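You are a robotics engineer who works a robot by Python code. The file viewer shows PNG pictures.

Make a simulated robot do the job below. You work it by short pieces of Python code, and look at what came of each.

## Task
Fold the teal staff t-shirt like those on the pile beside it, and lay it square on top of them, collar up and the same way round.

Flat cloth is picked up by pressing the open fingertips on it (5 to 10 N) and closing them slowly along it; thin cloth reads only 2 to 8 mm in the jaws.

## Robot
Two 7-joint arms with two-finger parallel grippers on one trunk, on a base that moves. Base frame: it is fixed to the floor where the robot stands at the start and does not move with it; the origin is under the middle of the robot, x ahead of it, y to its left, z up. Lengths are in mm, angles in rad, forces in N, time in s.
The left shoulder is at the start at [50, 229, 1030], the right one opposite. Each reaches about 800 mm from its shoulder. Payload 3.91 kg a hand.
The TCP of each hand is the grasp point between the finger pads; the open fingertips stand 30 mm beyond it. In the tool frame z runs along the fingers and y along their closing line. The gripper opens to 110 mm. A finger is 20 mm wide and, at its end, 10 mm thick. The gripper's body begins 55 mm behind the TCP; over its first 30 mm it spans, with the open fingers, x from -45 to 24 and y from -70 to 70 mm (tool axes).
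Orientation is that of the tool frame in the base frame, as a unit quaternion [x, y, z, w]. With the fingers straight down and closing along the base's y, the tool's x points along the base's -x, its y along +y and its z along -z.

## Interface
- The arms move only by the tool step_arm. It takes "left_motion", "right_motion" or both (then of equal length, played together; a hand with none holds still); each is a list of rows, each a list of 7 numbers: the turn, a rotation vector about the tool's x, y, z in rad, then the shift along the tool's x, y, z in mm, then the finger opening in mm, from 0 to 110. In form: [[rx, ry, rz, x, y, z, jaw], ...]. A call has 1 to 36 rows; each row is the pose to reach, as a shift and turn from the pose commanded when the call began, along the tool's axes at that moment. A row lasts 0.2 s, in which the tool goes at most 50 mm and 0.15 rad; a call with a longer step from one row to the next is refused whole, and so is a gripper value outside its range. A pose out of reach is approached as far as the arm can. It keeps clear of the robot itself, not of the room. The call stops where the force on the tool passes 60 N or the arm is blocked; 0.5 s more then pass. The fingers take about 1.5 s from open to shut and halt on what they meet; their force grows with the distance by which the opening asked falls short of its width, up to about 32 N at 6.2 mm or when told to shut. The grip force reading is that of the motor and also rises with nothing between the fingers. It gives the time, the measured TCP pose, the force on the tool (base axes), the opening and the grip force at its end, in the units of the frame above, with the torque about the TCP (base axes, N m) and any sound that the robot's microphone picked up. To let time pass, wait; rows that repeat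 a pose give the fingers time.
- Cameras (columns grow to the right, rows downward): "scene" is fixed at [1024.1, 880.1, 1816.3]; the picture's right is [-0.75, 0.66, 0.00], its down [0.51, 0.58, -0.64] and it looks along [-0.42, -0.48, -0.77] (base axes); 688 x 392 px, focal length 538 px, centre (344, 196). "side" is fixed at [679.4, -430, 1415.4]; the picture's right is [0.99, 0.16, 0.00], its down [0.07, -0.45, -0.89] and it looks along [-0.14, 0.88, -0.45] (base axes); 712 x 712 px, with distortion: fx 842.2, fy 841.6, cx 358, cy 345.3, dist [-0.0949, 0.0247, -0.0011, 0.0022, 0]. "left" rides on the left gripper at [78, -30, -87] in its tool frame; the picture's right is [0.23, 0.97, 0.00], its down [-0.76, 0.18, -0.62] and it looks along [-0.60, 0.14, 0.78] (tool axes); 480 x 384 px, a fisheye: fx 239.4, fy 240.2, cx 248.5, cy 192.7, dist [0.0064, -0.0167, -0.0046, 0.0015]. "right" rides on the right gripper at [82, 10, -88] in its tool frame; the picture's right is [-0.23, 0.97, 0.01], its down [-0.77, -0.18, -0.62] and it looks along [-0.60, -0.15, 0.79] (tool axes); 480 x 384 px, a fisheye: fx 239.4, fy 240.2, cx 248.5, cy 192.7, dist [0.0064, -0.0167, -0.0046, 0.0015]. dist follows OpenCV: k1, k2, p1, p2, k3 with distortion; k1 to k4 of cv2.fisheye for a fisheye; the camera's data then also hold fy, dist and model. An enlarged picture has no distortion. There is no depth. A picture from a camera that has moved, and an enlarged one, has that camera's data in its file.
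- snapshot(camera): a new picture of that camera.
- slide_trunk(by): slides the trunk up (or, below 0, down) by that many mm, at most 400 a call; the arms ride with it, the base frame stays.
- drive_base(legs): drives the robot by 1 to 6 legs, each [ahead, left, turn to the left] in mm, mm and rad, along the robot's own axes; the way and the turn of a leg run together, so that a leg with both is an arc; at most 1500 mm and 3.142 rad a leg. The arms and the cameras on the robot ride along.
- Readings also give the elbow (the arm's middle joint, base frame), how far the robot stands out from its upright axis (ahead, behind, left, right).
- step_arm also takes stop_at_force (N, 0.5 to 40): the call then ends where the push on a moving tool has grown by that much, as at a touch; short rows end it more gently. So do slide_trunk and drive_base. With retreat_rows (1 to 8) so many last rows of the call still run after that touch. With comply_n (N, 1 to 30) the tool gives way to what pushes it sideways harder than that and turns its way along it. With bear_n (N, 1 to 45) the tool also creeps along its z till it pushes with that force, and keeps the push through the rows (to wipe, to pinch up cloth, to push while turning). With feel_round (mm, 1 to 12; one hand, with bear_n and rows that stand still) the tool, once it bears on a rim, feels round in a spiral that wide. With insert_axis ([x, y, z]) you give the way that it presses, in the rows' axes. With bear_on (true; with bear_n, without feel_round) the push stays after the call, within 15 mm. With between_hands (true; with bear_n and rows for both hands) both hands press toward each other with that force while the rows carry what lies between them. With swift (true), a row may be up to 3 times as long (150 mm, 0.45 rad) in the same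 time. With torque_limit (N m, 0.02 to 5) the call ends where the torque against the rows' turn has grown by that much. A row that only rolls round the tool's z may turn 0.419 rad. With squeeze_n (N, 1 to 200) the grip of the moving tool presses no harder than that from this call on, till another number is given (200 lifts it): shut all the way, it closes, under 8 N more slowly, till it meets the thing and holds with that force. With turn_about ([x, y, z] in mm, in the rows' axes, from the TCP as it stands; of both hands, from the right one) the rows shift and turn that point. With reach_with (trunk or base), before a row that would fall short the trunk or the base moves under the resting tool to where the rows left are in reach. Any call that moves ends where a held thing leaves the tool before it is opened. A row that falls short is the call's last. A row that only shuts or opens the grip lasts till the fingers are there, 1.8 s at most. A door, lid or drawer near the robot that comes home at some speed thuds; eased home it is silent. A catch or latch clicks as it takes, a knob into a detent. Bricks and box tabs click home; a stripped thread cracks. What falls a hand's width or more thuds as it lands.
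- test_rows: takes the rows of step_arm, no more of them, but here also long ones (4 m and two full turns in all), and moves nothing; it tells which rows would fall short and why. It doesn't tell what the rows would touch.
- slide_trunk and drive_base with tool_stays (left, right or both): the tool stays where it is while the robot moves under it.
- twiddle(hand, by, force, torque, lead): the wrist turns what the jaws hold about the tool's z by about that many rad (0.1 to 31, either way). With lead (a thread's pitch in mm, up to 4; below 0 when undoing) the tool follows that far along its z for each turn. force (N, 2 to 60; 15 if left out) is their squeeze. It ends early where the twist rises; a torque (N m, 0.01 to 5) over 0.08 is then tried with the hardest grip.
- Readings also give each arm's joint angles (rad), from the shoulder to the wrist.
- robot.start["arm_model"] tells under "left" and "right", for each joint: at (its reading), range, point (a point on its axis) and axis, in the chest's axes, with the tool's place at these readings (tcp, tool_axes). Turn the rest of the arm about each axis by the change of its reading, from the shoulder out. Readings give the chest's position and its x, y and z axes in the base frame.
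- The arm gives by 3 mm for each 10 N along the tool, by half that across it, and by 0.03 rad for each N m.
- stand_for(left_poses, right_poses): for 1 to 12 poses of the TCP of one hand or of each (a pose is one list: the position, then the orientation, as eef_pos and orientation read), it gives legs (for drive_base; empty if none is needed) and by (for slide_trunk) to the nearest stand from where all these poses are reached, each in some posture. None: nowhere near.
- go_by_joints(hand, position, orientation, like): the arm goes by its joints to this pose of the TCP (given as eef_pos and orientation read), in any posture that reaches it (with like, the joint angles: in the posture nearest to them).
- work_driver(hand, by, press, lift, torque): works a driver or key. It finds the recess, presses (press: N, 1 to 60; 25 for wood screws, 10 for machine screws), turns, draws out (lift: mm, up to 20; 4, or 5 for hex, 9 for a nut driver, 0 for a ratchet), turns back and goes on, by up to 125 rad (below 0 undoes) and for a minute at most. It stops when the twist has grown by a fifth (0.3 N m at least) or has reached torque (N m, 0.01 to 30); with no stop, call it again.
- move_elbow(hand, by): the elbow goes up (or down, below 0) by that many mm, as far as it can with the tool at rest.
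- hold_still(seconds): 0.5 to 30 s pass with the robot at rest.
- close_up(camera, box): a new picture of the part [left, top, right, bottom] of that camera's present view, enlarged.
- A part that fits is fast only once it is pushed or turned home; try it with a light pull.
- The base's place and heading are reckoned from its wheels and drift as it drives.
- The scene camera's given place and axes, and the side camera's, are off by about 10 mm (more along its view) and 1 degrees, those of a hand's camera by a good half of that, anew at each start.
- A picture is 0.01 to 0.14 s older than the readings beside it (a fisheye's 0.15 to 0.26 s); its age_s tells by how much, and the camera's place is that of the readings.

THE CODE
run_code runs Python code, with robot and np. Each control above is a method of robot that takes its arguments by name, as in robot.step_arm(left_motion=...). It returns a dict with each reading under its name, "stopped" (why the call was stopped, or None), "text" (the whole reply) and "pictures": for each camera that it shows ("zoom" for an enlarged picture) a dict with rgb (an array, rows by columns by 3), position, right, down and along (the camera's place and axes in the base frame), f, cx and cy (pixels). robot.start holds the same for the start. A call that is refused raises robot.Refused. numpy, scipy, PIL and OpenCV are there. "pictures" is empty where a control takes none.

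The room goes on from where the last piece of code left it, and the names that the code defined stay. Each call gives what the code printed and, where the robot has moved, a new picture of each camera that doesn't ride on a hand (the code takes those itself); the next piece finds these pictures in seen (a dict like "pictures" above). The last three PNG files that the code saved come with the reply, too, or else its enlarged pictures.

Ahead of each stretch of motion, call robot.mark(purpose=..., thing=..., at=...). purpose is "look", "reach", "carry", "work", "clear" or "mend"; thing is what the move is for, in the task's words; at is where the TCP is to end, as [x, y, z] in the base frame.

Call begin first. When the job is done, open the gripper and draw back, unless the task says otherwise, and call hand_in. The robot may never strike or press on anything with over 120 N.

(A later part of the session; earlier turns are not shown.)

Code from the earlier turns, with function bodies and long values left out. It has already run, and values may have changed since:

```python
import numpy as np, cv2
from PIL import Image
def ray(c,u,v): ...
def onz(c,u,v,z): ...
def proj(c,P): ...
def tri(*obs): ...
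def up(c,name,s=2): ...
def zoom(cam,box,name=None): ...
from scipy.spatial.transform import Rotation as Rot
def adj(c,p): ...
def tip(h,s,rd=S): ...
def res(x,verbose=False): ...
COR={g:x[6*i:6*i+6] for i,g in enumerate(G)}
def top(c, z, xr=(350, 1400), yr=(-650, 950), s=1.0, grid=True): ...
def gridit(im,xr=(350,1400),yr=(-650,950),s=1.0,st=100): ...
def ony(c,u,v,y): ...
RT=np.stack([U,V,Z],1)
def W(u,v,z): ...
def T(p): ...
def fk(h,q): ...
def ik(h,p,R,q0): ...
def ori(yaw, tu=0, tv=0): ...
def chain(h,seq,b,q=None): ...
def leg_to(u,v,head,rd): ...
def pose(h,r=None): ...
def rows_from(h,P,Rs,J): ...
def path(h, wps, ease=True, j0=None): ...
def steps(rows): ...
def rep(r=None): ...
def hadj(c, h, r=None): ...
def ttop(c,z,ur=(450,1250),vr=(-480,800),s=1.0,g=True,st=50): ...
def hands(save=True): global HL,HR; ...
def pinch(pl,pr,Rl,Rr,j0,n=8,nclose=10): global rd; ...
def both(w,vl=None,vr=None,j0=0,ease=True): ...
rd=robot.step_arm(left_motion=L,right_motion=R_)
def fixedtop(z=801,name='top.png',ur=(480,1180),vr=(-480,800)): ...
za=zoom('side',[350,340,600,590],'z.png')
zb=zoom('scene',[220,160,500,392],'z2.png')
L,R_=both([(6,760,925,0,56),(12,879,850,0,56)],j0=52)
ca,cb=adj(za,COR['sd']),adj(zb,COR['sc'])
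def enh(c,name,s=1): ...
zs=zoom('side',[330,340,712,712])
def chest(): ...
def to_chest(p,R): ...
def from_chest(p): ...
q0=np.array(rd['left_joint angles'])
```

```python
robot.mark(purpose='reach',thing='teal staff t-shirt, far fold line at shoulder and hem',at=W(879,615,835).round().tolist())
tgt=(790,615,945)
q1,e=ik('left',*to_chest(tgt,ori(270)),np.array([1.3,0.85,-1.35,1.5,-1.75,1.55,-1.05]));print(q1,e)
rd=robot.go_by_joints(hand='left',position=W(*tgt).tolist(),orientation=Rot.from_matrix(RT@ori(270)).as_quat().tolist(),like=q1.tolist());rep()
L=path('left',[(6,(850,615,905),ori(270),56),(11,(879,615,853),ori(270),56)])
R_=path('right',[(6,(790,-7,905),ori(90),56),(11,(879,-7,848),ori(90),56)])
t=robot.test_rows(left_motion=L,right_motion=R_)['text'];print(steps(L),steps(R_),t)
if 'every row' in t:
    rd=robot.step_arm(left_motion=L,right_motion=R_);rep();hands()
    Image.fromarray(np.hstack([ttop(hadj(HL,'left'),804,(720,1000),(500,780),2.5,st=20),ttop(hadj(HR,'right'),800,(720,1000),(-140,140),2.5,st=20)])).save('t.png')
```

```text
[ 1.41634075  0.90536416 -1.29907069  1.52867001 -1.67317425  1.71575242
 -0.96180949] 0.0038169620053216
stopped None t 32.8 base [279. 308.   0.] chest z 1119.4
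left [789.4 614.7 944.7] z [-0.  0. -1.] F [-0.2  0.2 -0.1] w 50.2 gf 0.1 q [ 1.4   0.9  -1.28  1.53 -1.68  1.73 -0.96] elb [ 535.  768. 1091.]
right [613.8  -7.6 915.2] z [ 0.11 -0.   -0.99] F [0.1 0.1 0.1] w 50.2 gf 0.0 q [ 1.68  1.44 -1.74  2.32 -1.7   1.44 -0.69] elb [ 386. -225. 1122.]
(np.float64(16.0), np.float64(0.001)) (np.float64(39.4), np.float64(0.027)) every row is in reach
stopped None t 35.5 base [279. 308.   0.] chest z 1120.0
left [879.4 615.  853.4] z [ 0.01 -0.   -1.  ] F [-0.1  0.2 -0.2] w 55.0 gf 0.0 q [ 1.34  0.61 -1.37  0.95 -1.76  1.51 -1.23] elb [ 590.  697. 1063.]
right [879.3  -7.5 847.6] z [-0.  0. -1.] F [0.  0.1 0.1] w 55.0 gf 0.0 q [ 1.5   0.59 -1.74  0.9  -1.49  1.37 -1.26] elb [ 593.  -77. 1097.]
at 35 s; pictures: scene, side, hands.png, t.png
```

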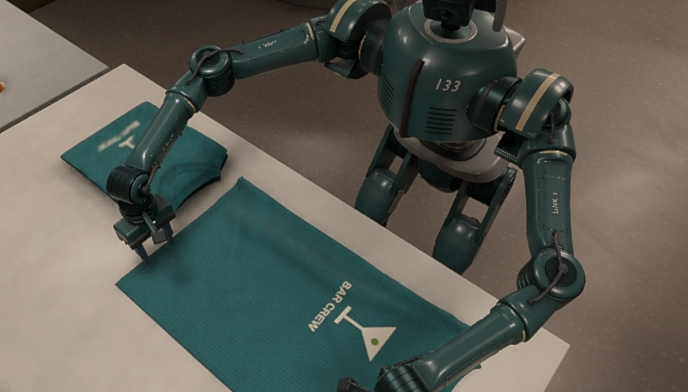

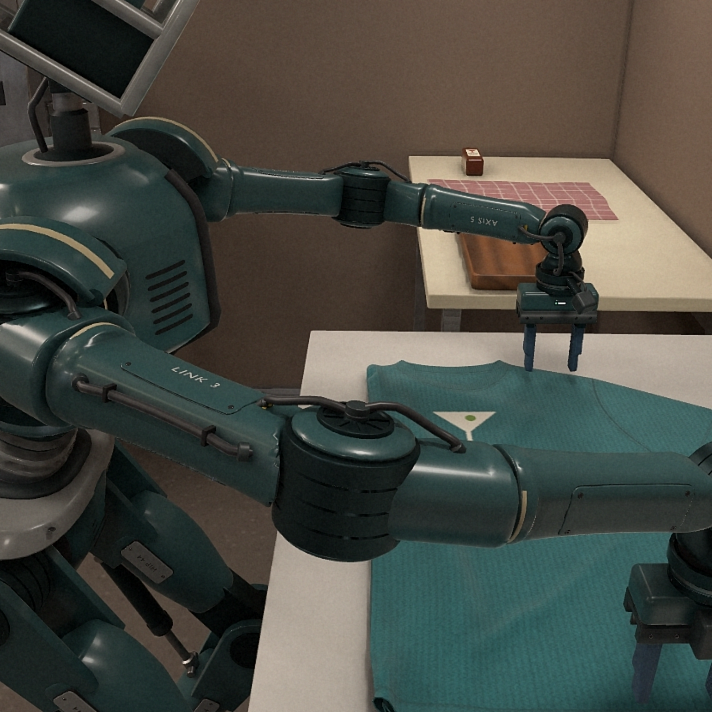

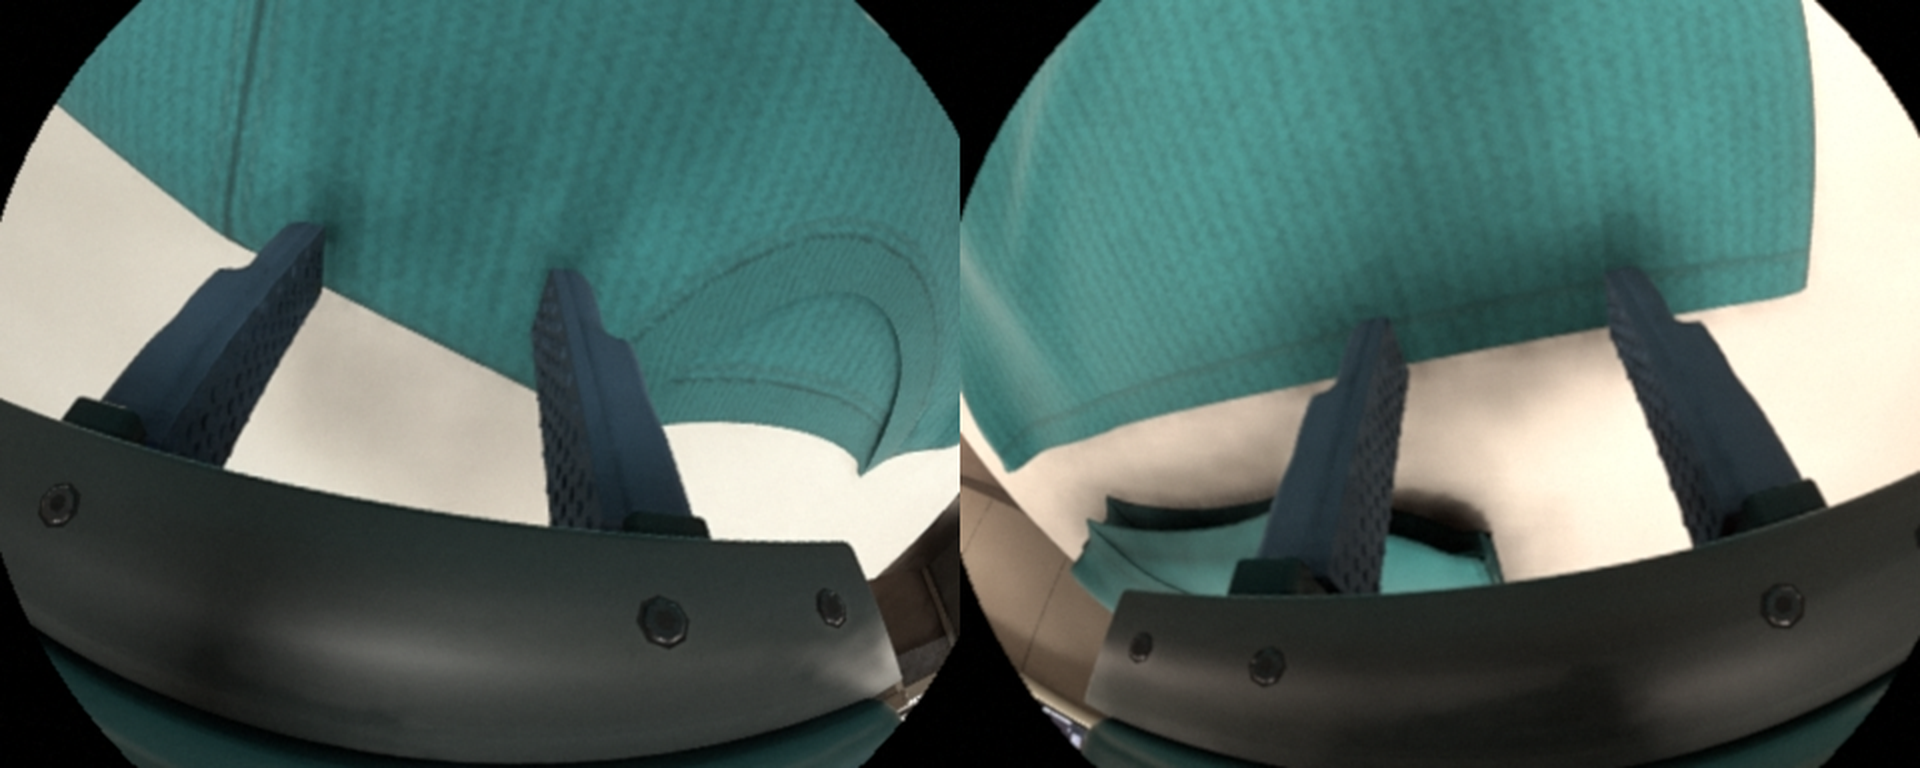

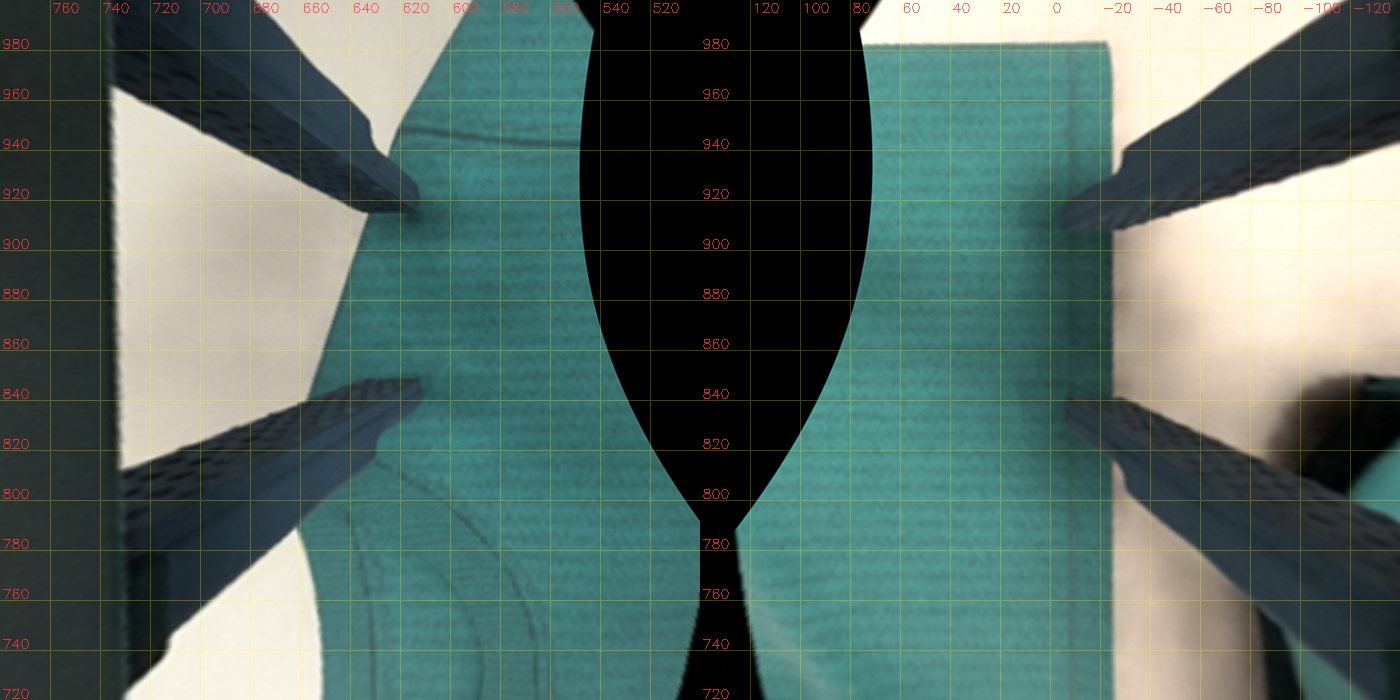

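```python
robot.mark(purpose='reach',thing='teal staff t-shirt, pinch at the far fold line',at=W(877,617,833).round().tolist())
pinch((877,618,837),(876,-5,832),ori(270),ori(90),55)
hands()
```

```text
stopped None t 36.7 base [279. 308.   0.] chest z 1120.0
left [876.8 618.3 837. ] z [ 0.  0. -1.] F [0.2 0.1 0.4] w 55.0 gf 0.2 q [ 1.31  0.6  -1.37  0.94 -1.77  1.49 -1.24] elb [ 588.  696. 1056.]
right [876.2  -5.3 832.8] z [ 0. -0. -1.] F [0.  0.2 0. ] w 55.0 gf 0.0 q [ 1.47  0.59 -1.74  0.92 -1.5   1.34 -1.25] elb [ 592.  -77. 1090.]
stopped None t 45.8 base [279. 308.   0.] chest z 1120.1
left [877.2 617.3 835.4] z [ 0. -0. -1.] F [ 0.5 -0.4  9. ] w 5.4 gf 5.9 q [ 1.31  0.6  -1.37  0.93 -1.77  1.48 -1.25] elb [ 589.  695. 1055.]
right [875.7  -4.4 828.5] z [ 0.01  0.   -1.  ] F [-2.1  0.9  8.1] w 4.8 gf 8.4 q [ 1.46  0.59 -1.74  0.91 -1.5   1.33 -1.25] elb [ 592.  -77. 1087.]
at 46 s; pictures: scene, side, hands.png
```

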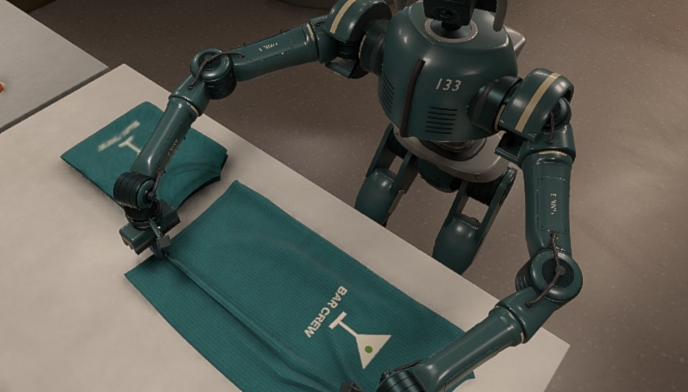

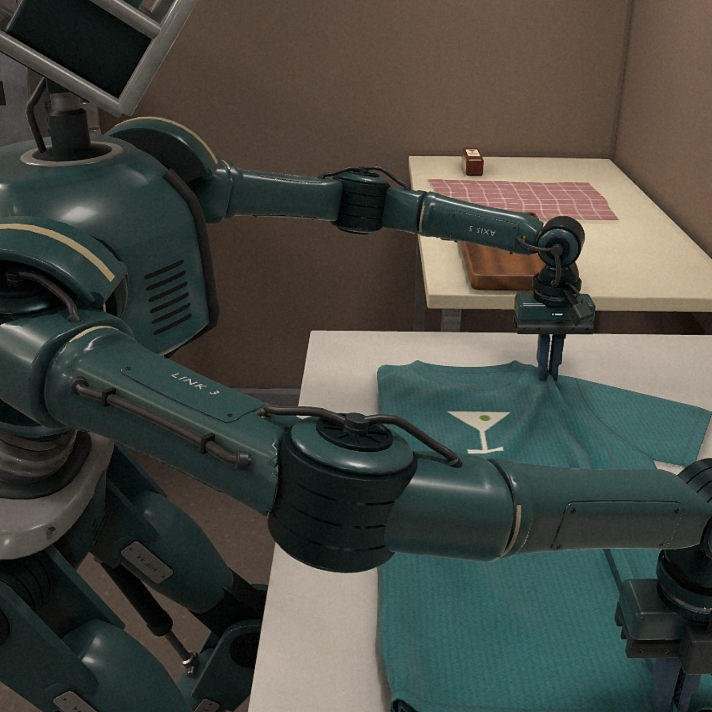

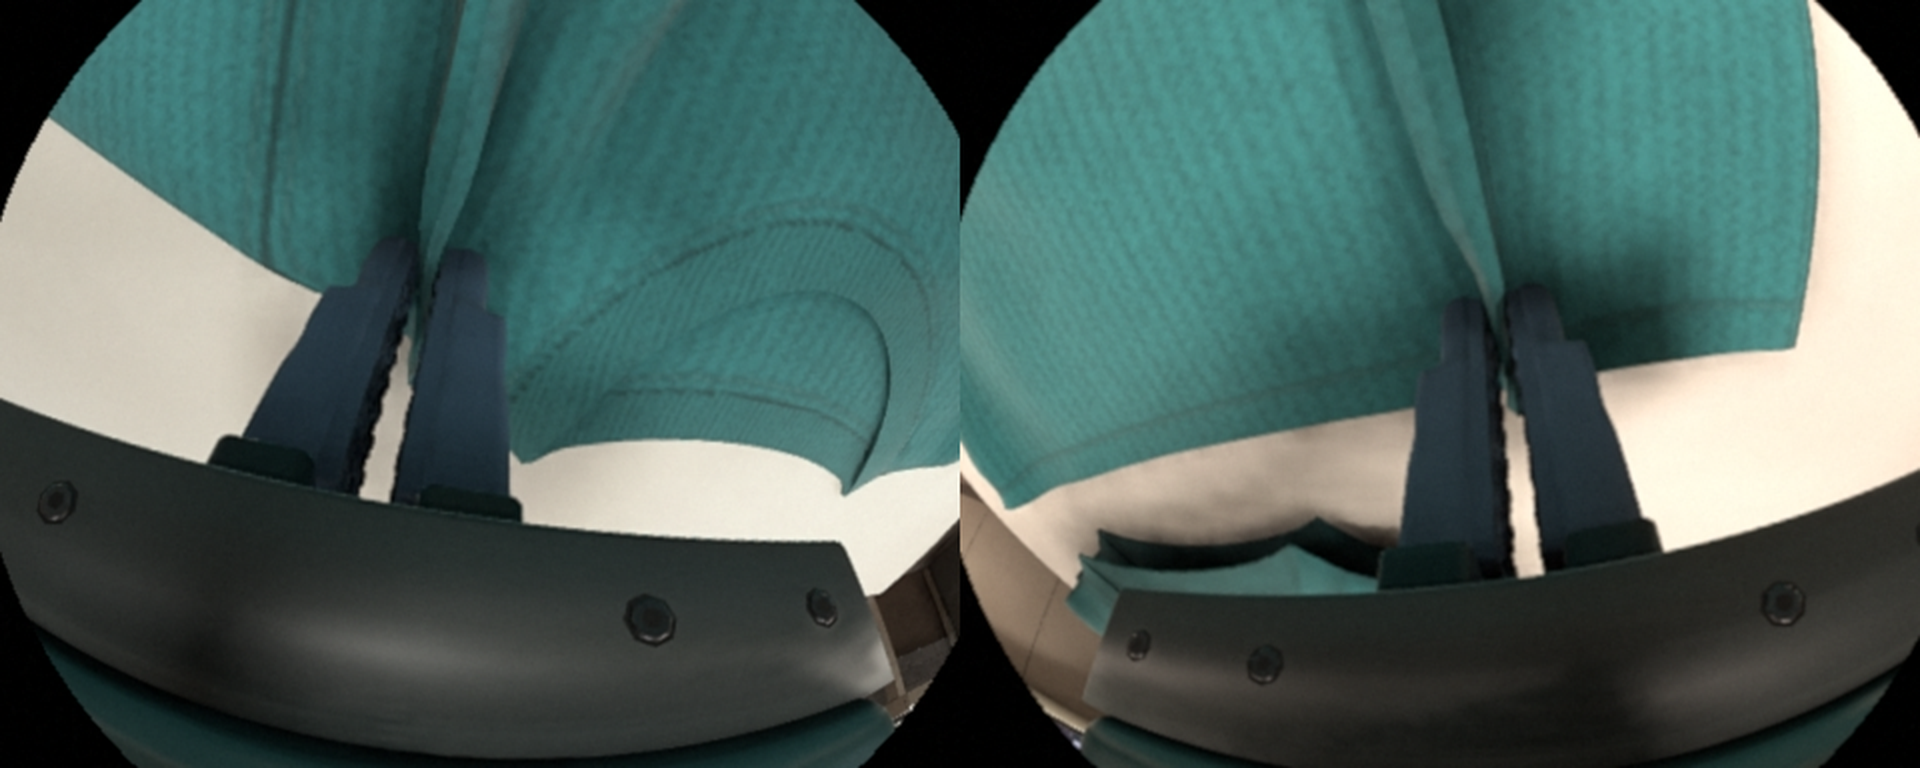

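```python
VL,VR=618.5,-6;DZL=6
L,R_=both([(2,876,836,0,0),(6,850,885,0,0),(13,735,1005,5,0),(20,618,1074,10,0)])
t=robot.test_rows(left_motion=L,right_motion=R_)['text'];print(steps(L),t)
robot.mark(purpose='work',thing='teal staff t-shirt, fold the far side under',at=W(618,618,1075).round().tolist())
if 'every row' in t:
    rd=robot.step_arm(left_motion=L,right_motion=R_);rep();hands()
    zb=zoom('scene',[200,130,520,392],'z2.png')
```

```text
(np.float64(26.3), np.float64(0.017)) every row is in reach
stopped None t 50.3 base [279. 308.   0.] chest z 1120.7
left [ 620.   618.9 1076.3] z [ 0.17  0.01 -0.99] F [ 0.2 -0.9 -0.4] w 3.5 gf 31.7 q [ 1.61  1.32 -1.06  2.22 -1.36  1.9  -0.64] elb [ 423.  833. 1134.]
right [ 619.7   -6.  1070.9] z [ 0.17 -0.   -0.99] F [ 0.4  1.2 -0.2] w 4.2 gf 7.0 q [ 2.    1.36 -1.51  2.22 -1.33  1.79 -0.69] elb [ 402. -219. 1157.]
at 51 s; pictures: scene, side, hands.png, z2.png
```

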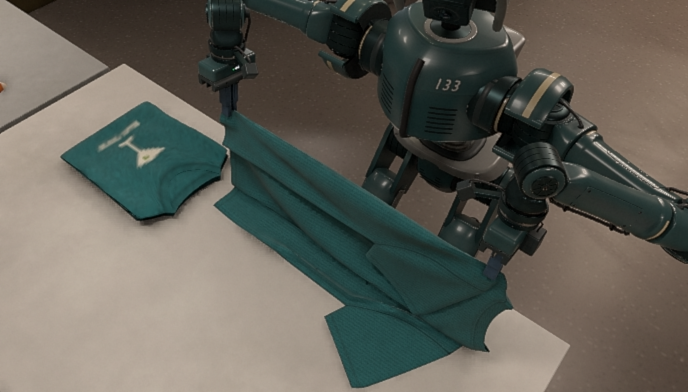

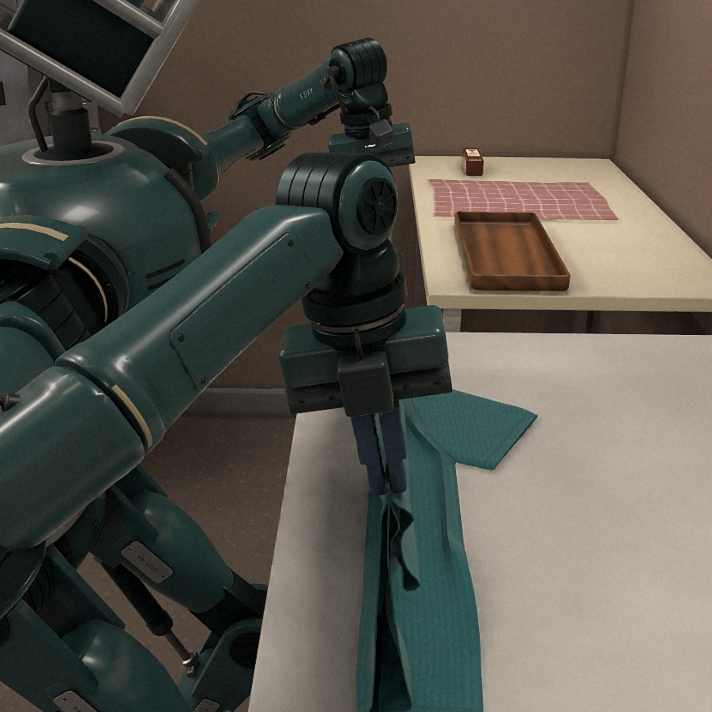

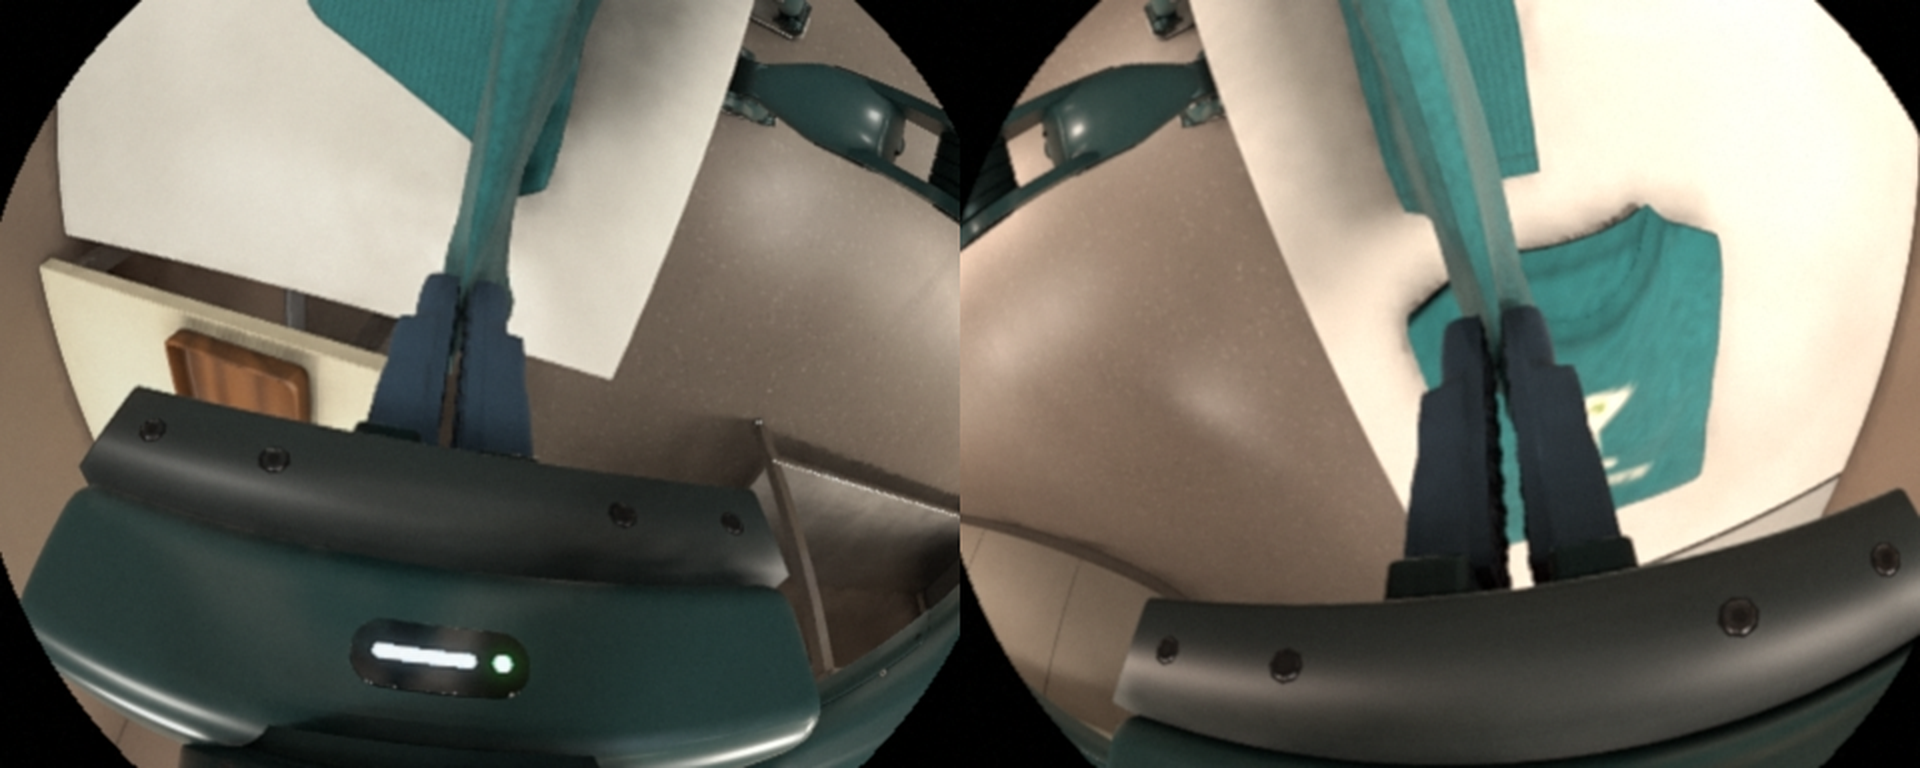

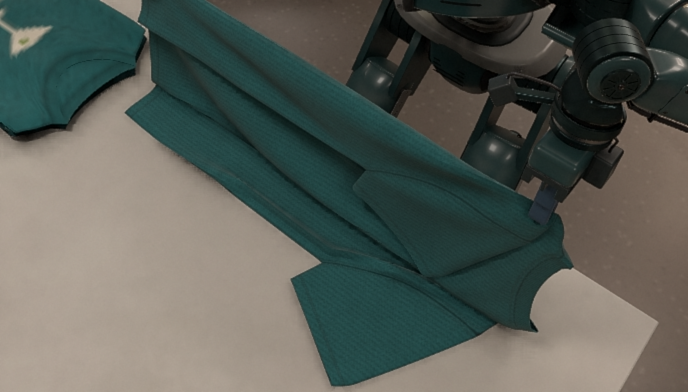

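```python
za=zoom('side',[310,470,552,712],'z.png')
im=(255*(za['rgb']/255.)**0.6).astype(np.uint8);Image.fromarray(im).save('z.png')
zb=zoom('scene',[310,230,520,392]);im=(255*(zb['rgb']/255.)**0.6).astype(np.uint8);Image.fromarray(im).resize((1376,784),Image.LANCZOS).save('z2.png')
zc=zoom('scene',[190,95,390,290]);im=(255*(zc['rgb']/255.)**0.6).astype(np.uint8);Image.fromarray(im).resize((1376,784),Image.LANCZOS).save('z3.png')
s0=adj(seen['scene'],COR['sc'])
for n,p in dict(tip=(355,387),slow=(324,316),pit=(345,305),hem=(214,204)).items():print(n,T(onz(s0,*p,801)).round())
print(rd['text'])
```

```text
tip [840. 504. 801.]
slow [765. 364. 801.]
pit [718. 382. 801.]
hem [706. -32. 801.]
time_s: 50.3
left_eef_pos: [520.9, 704.3, 1076.3]
left_orientation: [0.755, -0.651, 0.053, -0.066]
left_contact_force: [0.3, -0.9, -0.4]
left_moment: [0.0, 0.07, -0.01]
left_grip_width: 3.5
left_finger_force: 31.7
left_joint angles: [1.607, 1.323, -1.058, 2.224, -1.36, 1.901, -0.641]
left_elbow: [294.1, 887.1, 1134.2]
right_eef_pos: [613.7, 86.3, 1070.9]
right_orientation: [0.65, 0.756, 0.063, 0.055]
right_contact_force: [0.2, 1.2, -0.2]
right_moment: [-0.04, 0.05, -0.01]
right_grip_width: 4.2
right_finger_force: 7.0
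right_joint angles: [1.998, 1.356, -1.511, 2.217, -1.333, 1.787, -0.689]
right_elbow: [429.9, -156.9, 1156.9]
left joints allow a turn about the tool's z of: [2.269, -3.665]
right joints allow a turn about the tool's z of: [3.665, -2.269]
trunk travel left (down, up): [-340.0, 163.0]
robot x, y, heading: [230.4, 345.8, 0.144]
stands out: [390.0, 300.0, 590.0, 590.0]
chest position: [228.4, 347.1, 1120.7]
chest axes: [[0.9898, 0.1427, -0.0001], [-0.1427, 0.9898, 0.0], [0.0001, 0.0, 1.0]]
at 51 s; pictures: z.png, z2.png, z3.png
```

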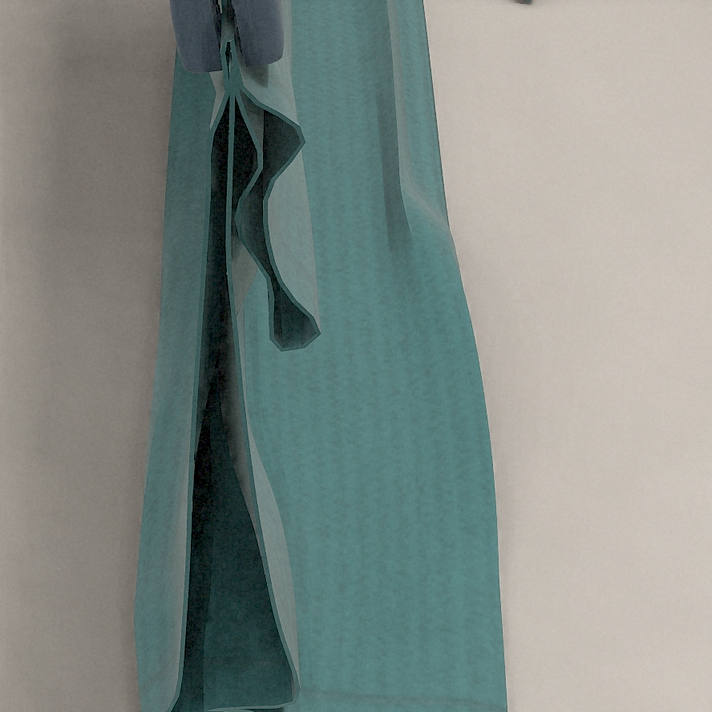

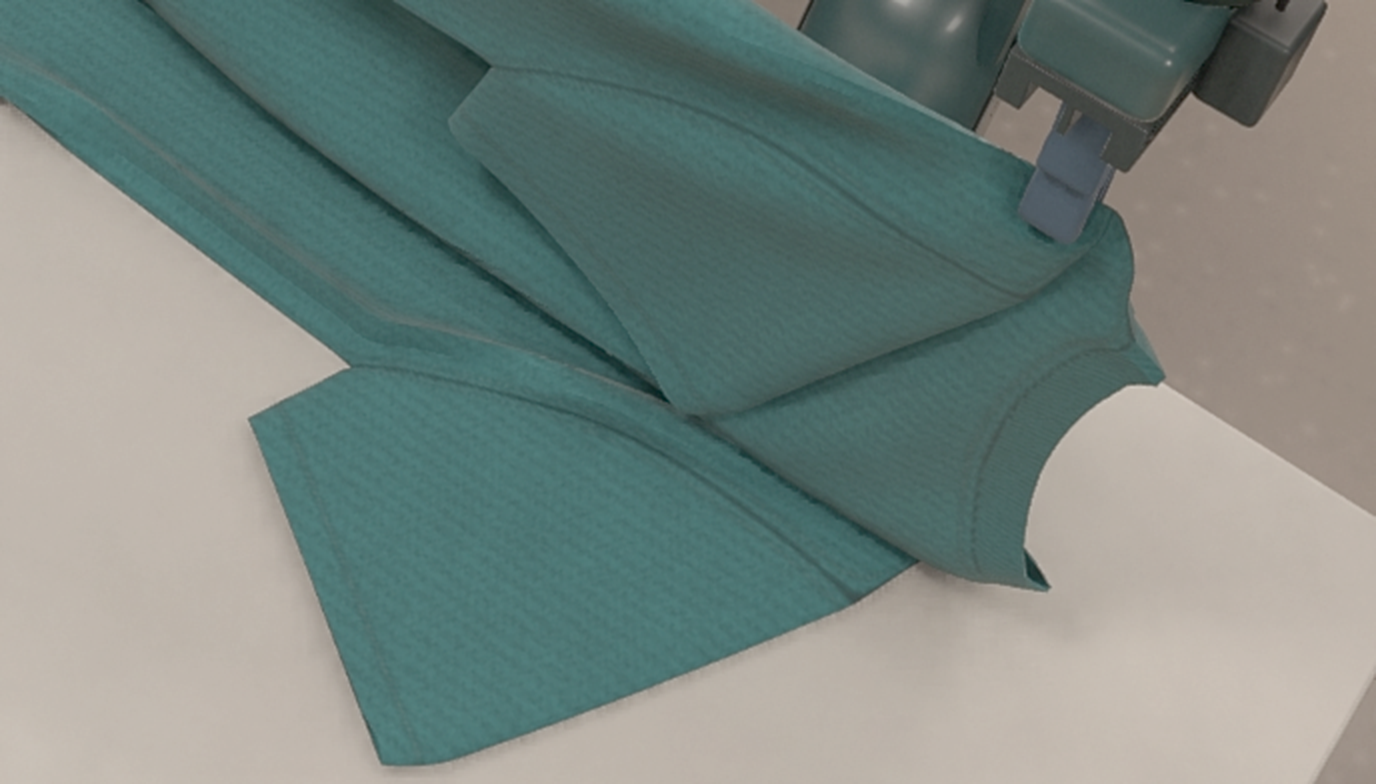

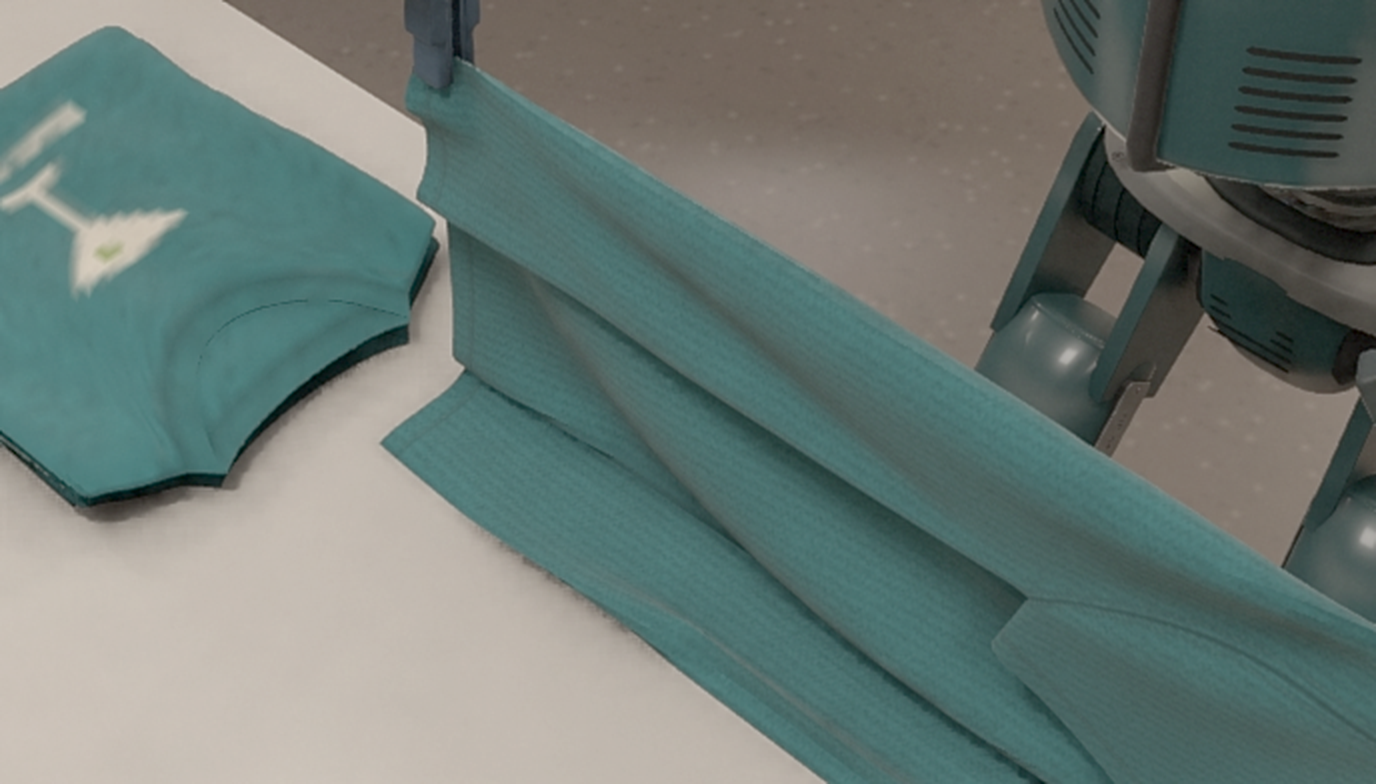

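```python
c=adj(zb,COR['sc']);o,d=ray(c,350,208);o,d=T(o),T(d);print('sleeve tip',(o+d*(504-o[1])/d[1]).round())
L,R_=both([(3,636,1050,9,0),(11,750,950,2,0),(18,848,856,-7,0),(21,866,839,-8,0)])
t=robot.test_rows(left_motion=L,right_motion=R_)['text'];print(steps(L),t)
robot.mark(purpose='work',thing='teal staff t-shirt, fold the far side under',at=W(866,618,845).round().tolist())
if 'every row' in t:
    rd=robot.step_arm(left_motion=L,right_motion=R_);rep();hands();fixedtop(808)
```

```text
sleeve tip [621. 504. 755.]
(np.float64(22.2), np.float64(0.027)) every row is in reach
stopped None t 55.9 base [279. 308.   0.] chest z 1119.6
left [865.1 617.4 845. ] z [-0.13  0.   -0.99] F [-0.5 -0.3  0.1] w 3.5 gf 32.1 q [ 1.35  0.55 -1.39  0.83 -1.71  1.62 -1.29] elb [ 598.  682. 1062.]
right [865.9  -6.7 839.5] z [-0.13 -0.   -0.99] F [-0.4  0.8  0.3] w 4.2 gf 7.6 q [ 1.48  0.53 -1.74  0.79 -1.44  1.48 -1.32] elb [ 602.  -60. 1090.]
at 56 s; pictures: scene, side, hands.png, top.png
```

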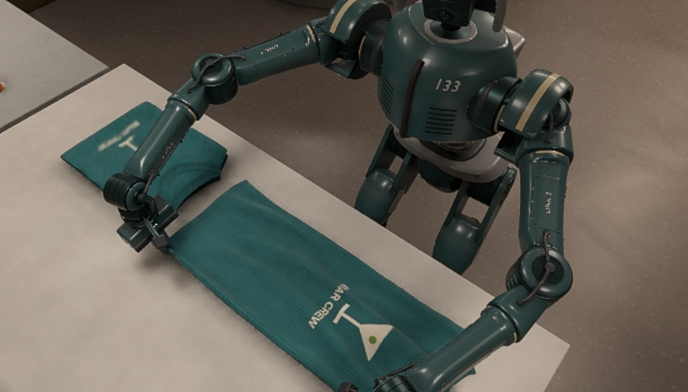

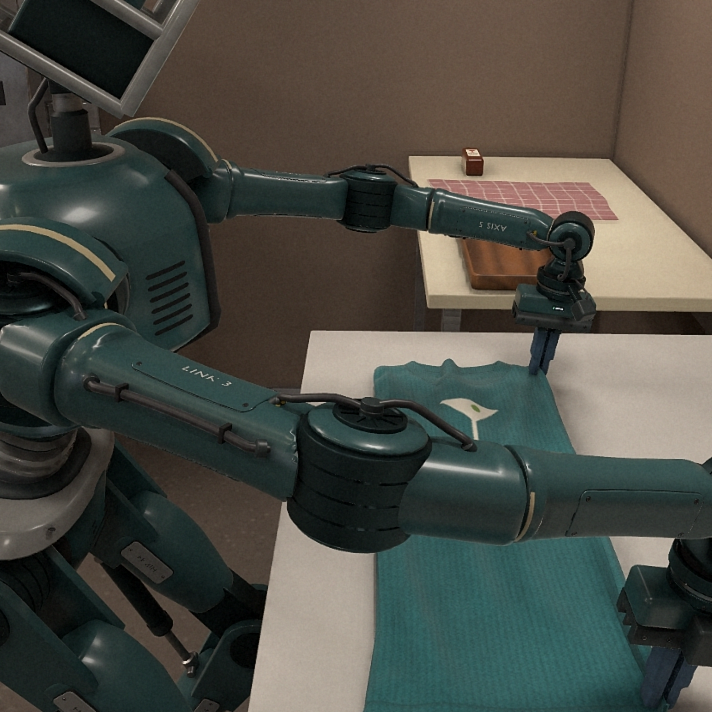

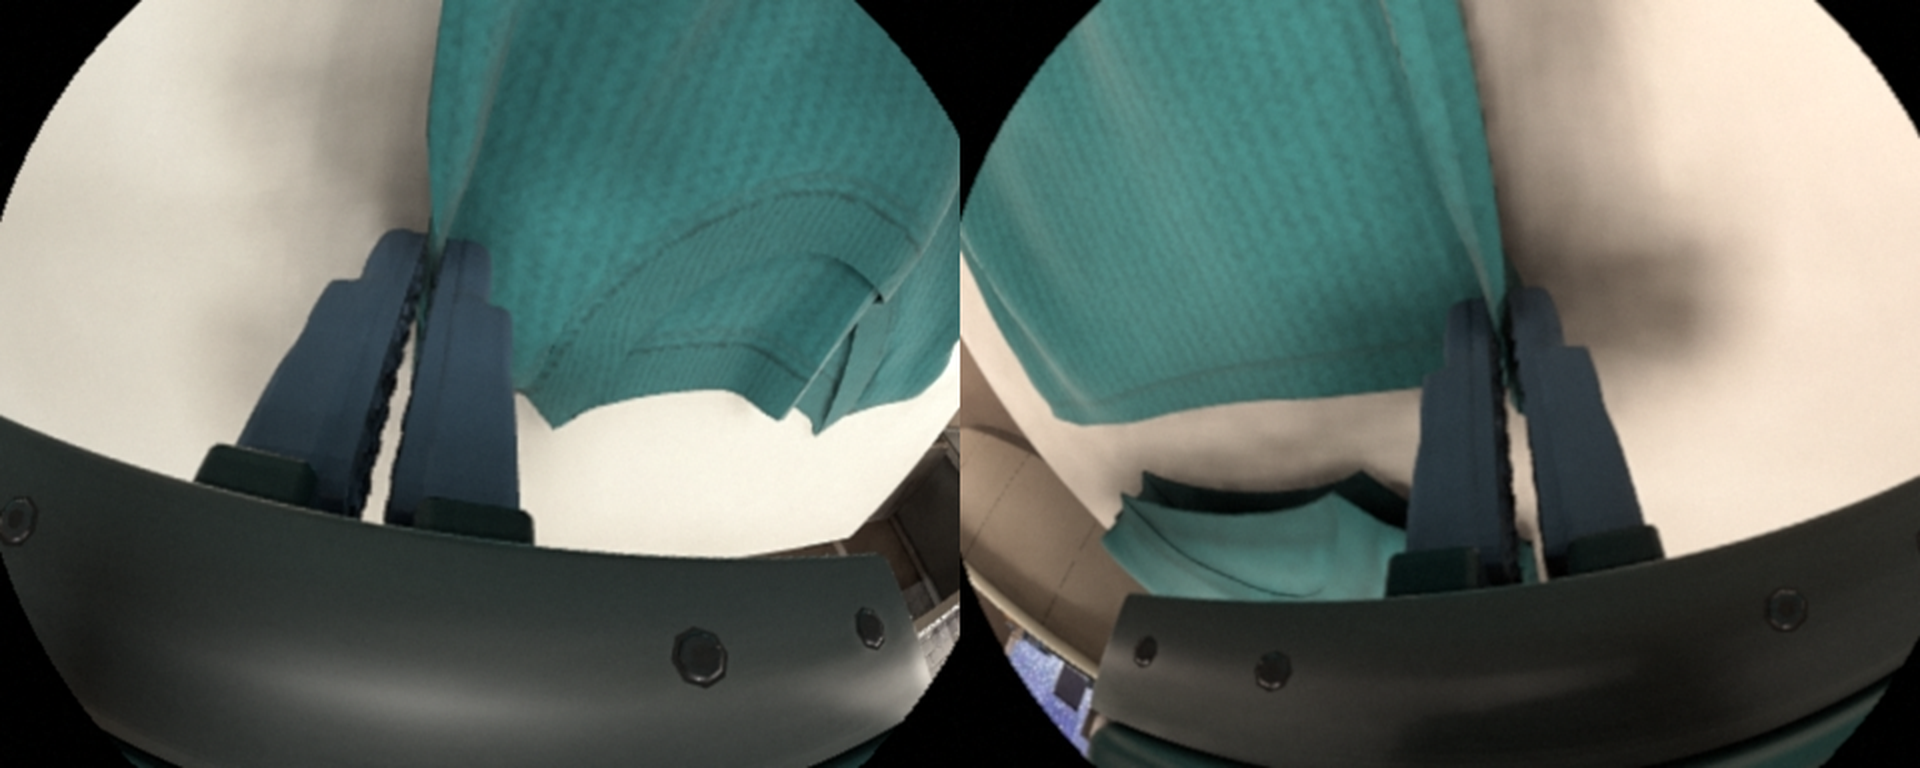

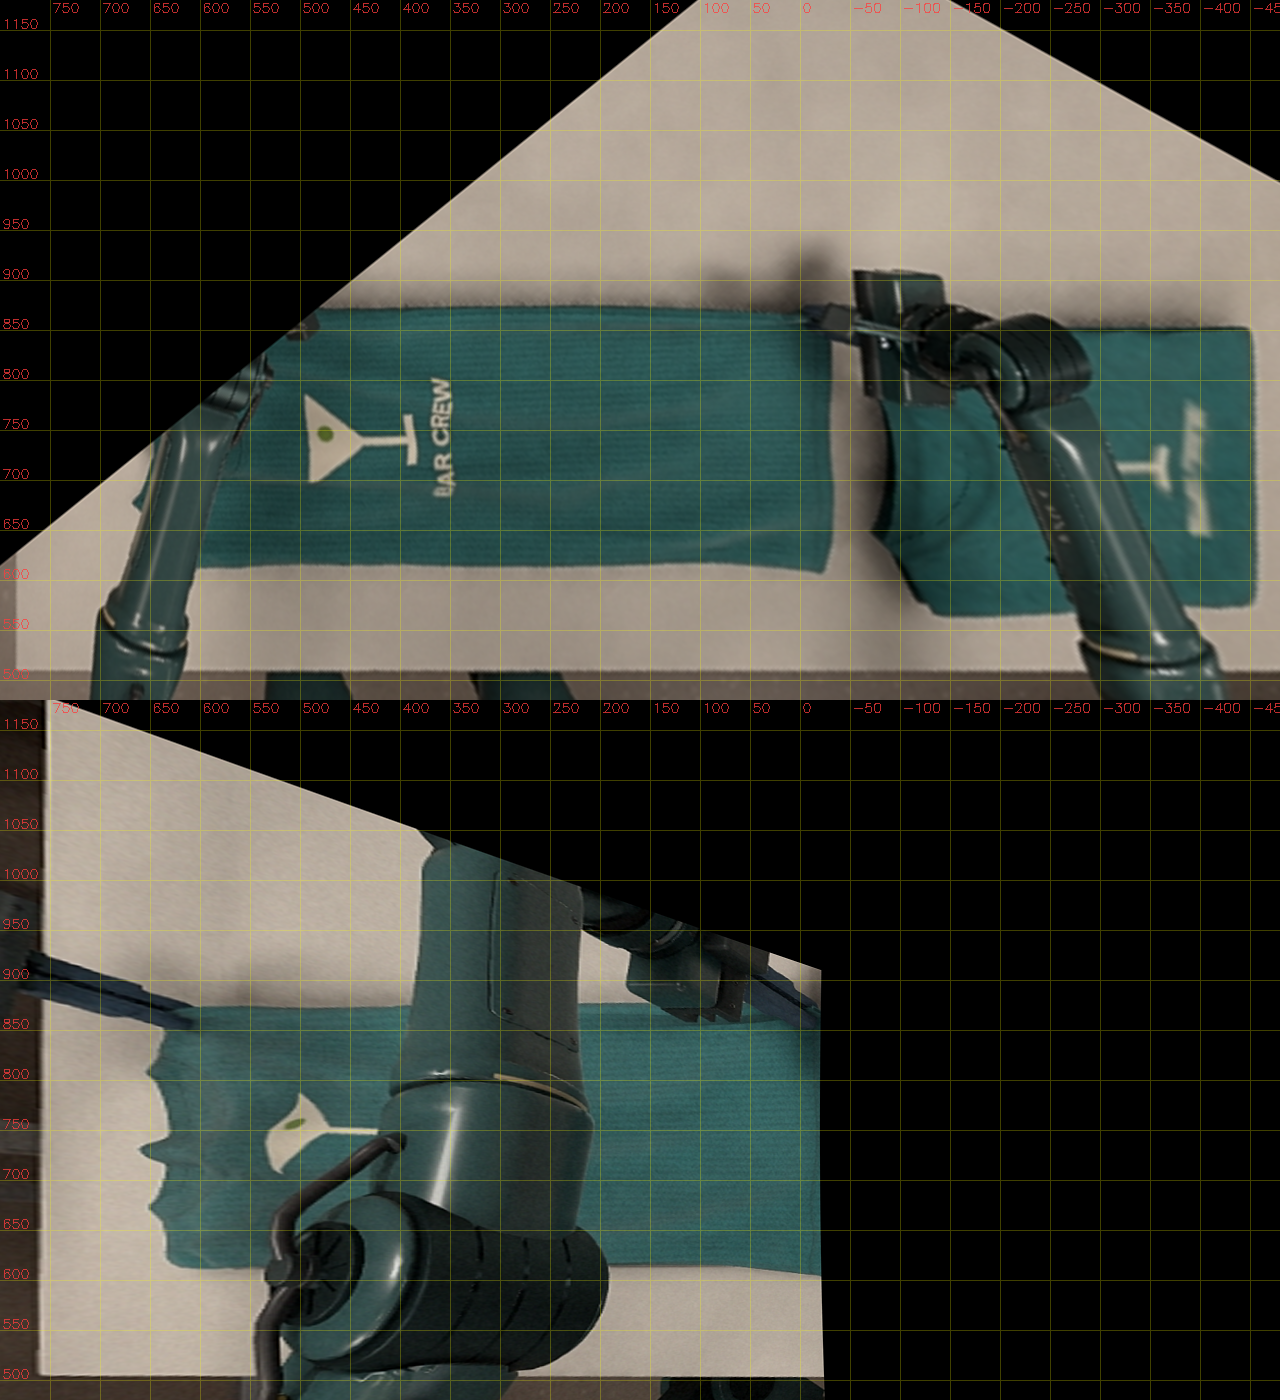

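```python
def bright(c,name,s=1):
    im=(255*(c['rgb']/255.)**0.65).astype(np.uint8);Image.fromarray(im).resize((int(im.shape[1]*s),int(im.shape[0]*s)),Image.LANCZOS).save(name)
za=zoom('side',[365,310,585,530]);bright(za,'z.png')
zb=zoom('scene',[250,240,490,392]);bright(zb,'z2.png',2)
zc=zoom('left',[200,0,480,230]);bright(zc,'z3.png',2)
```

```text
at 56 s; pictures: z.png, z2.png, z3.png
```

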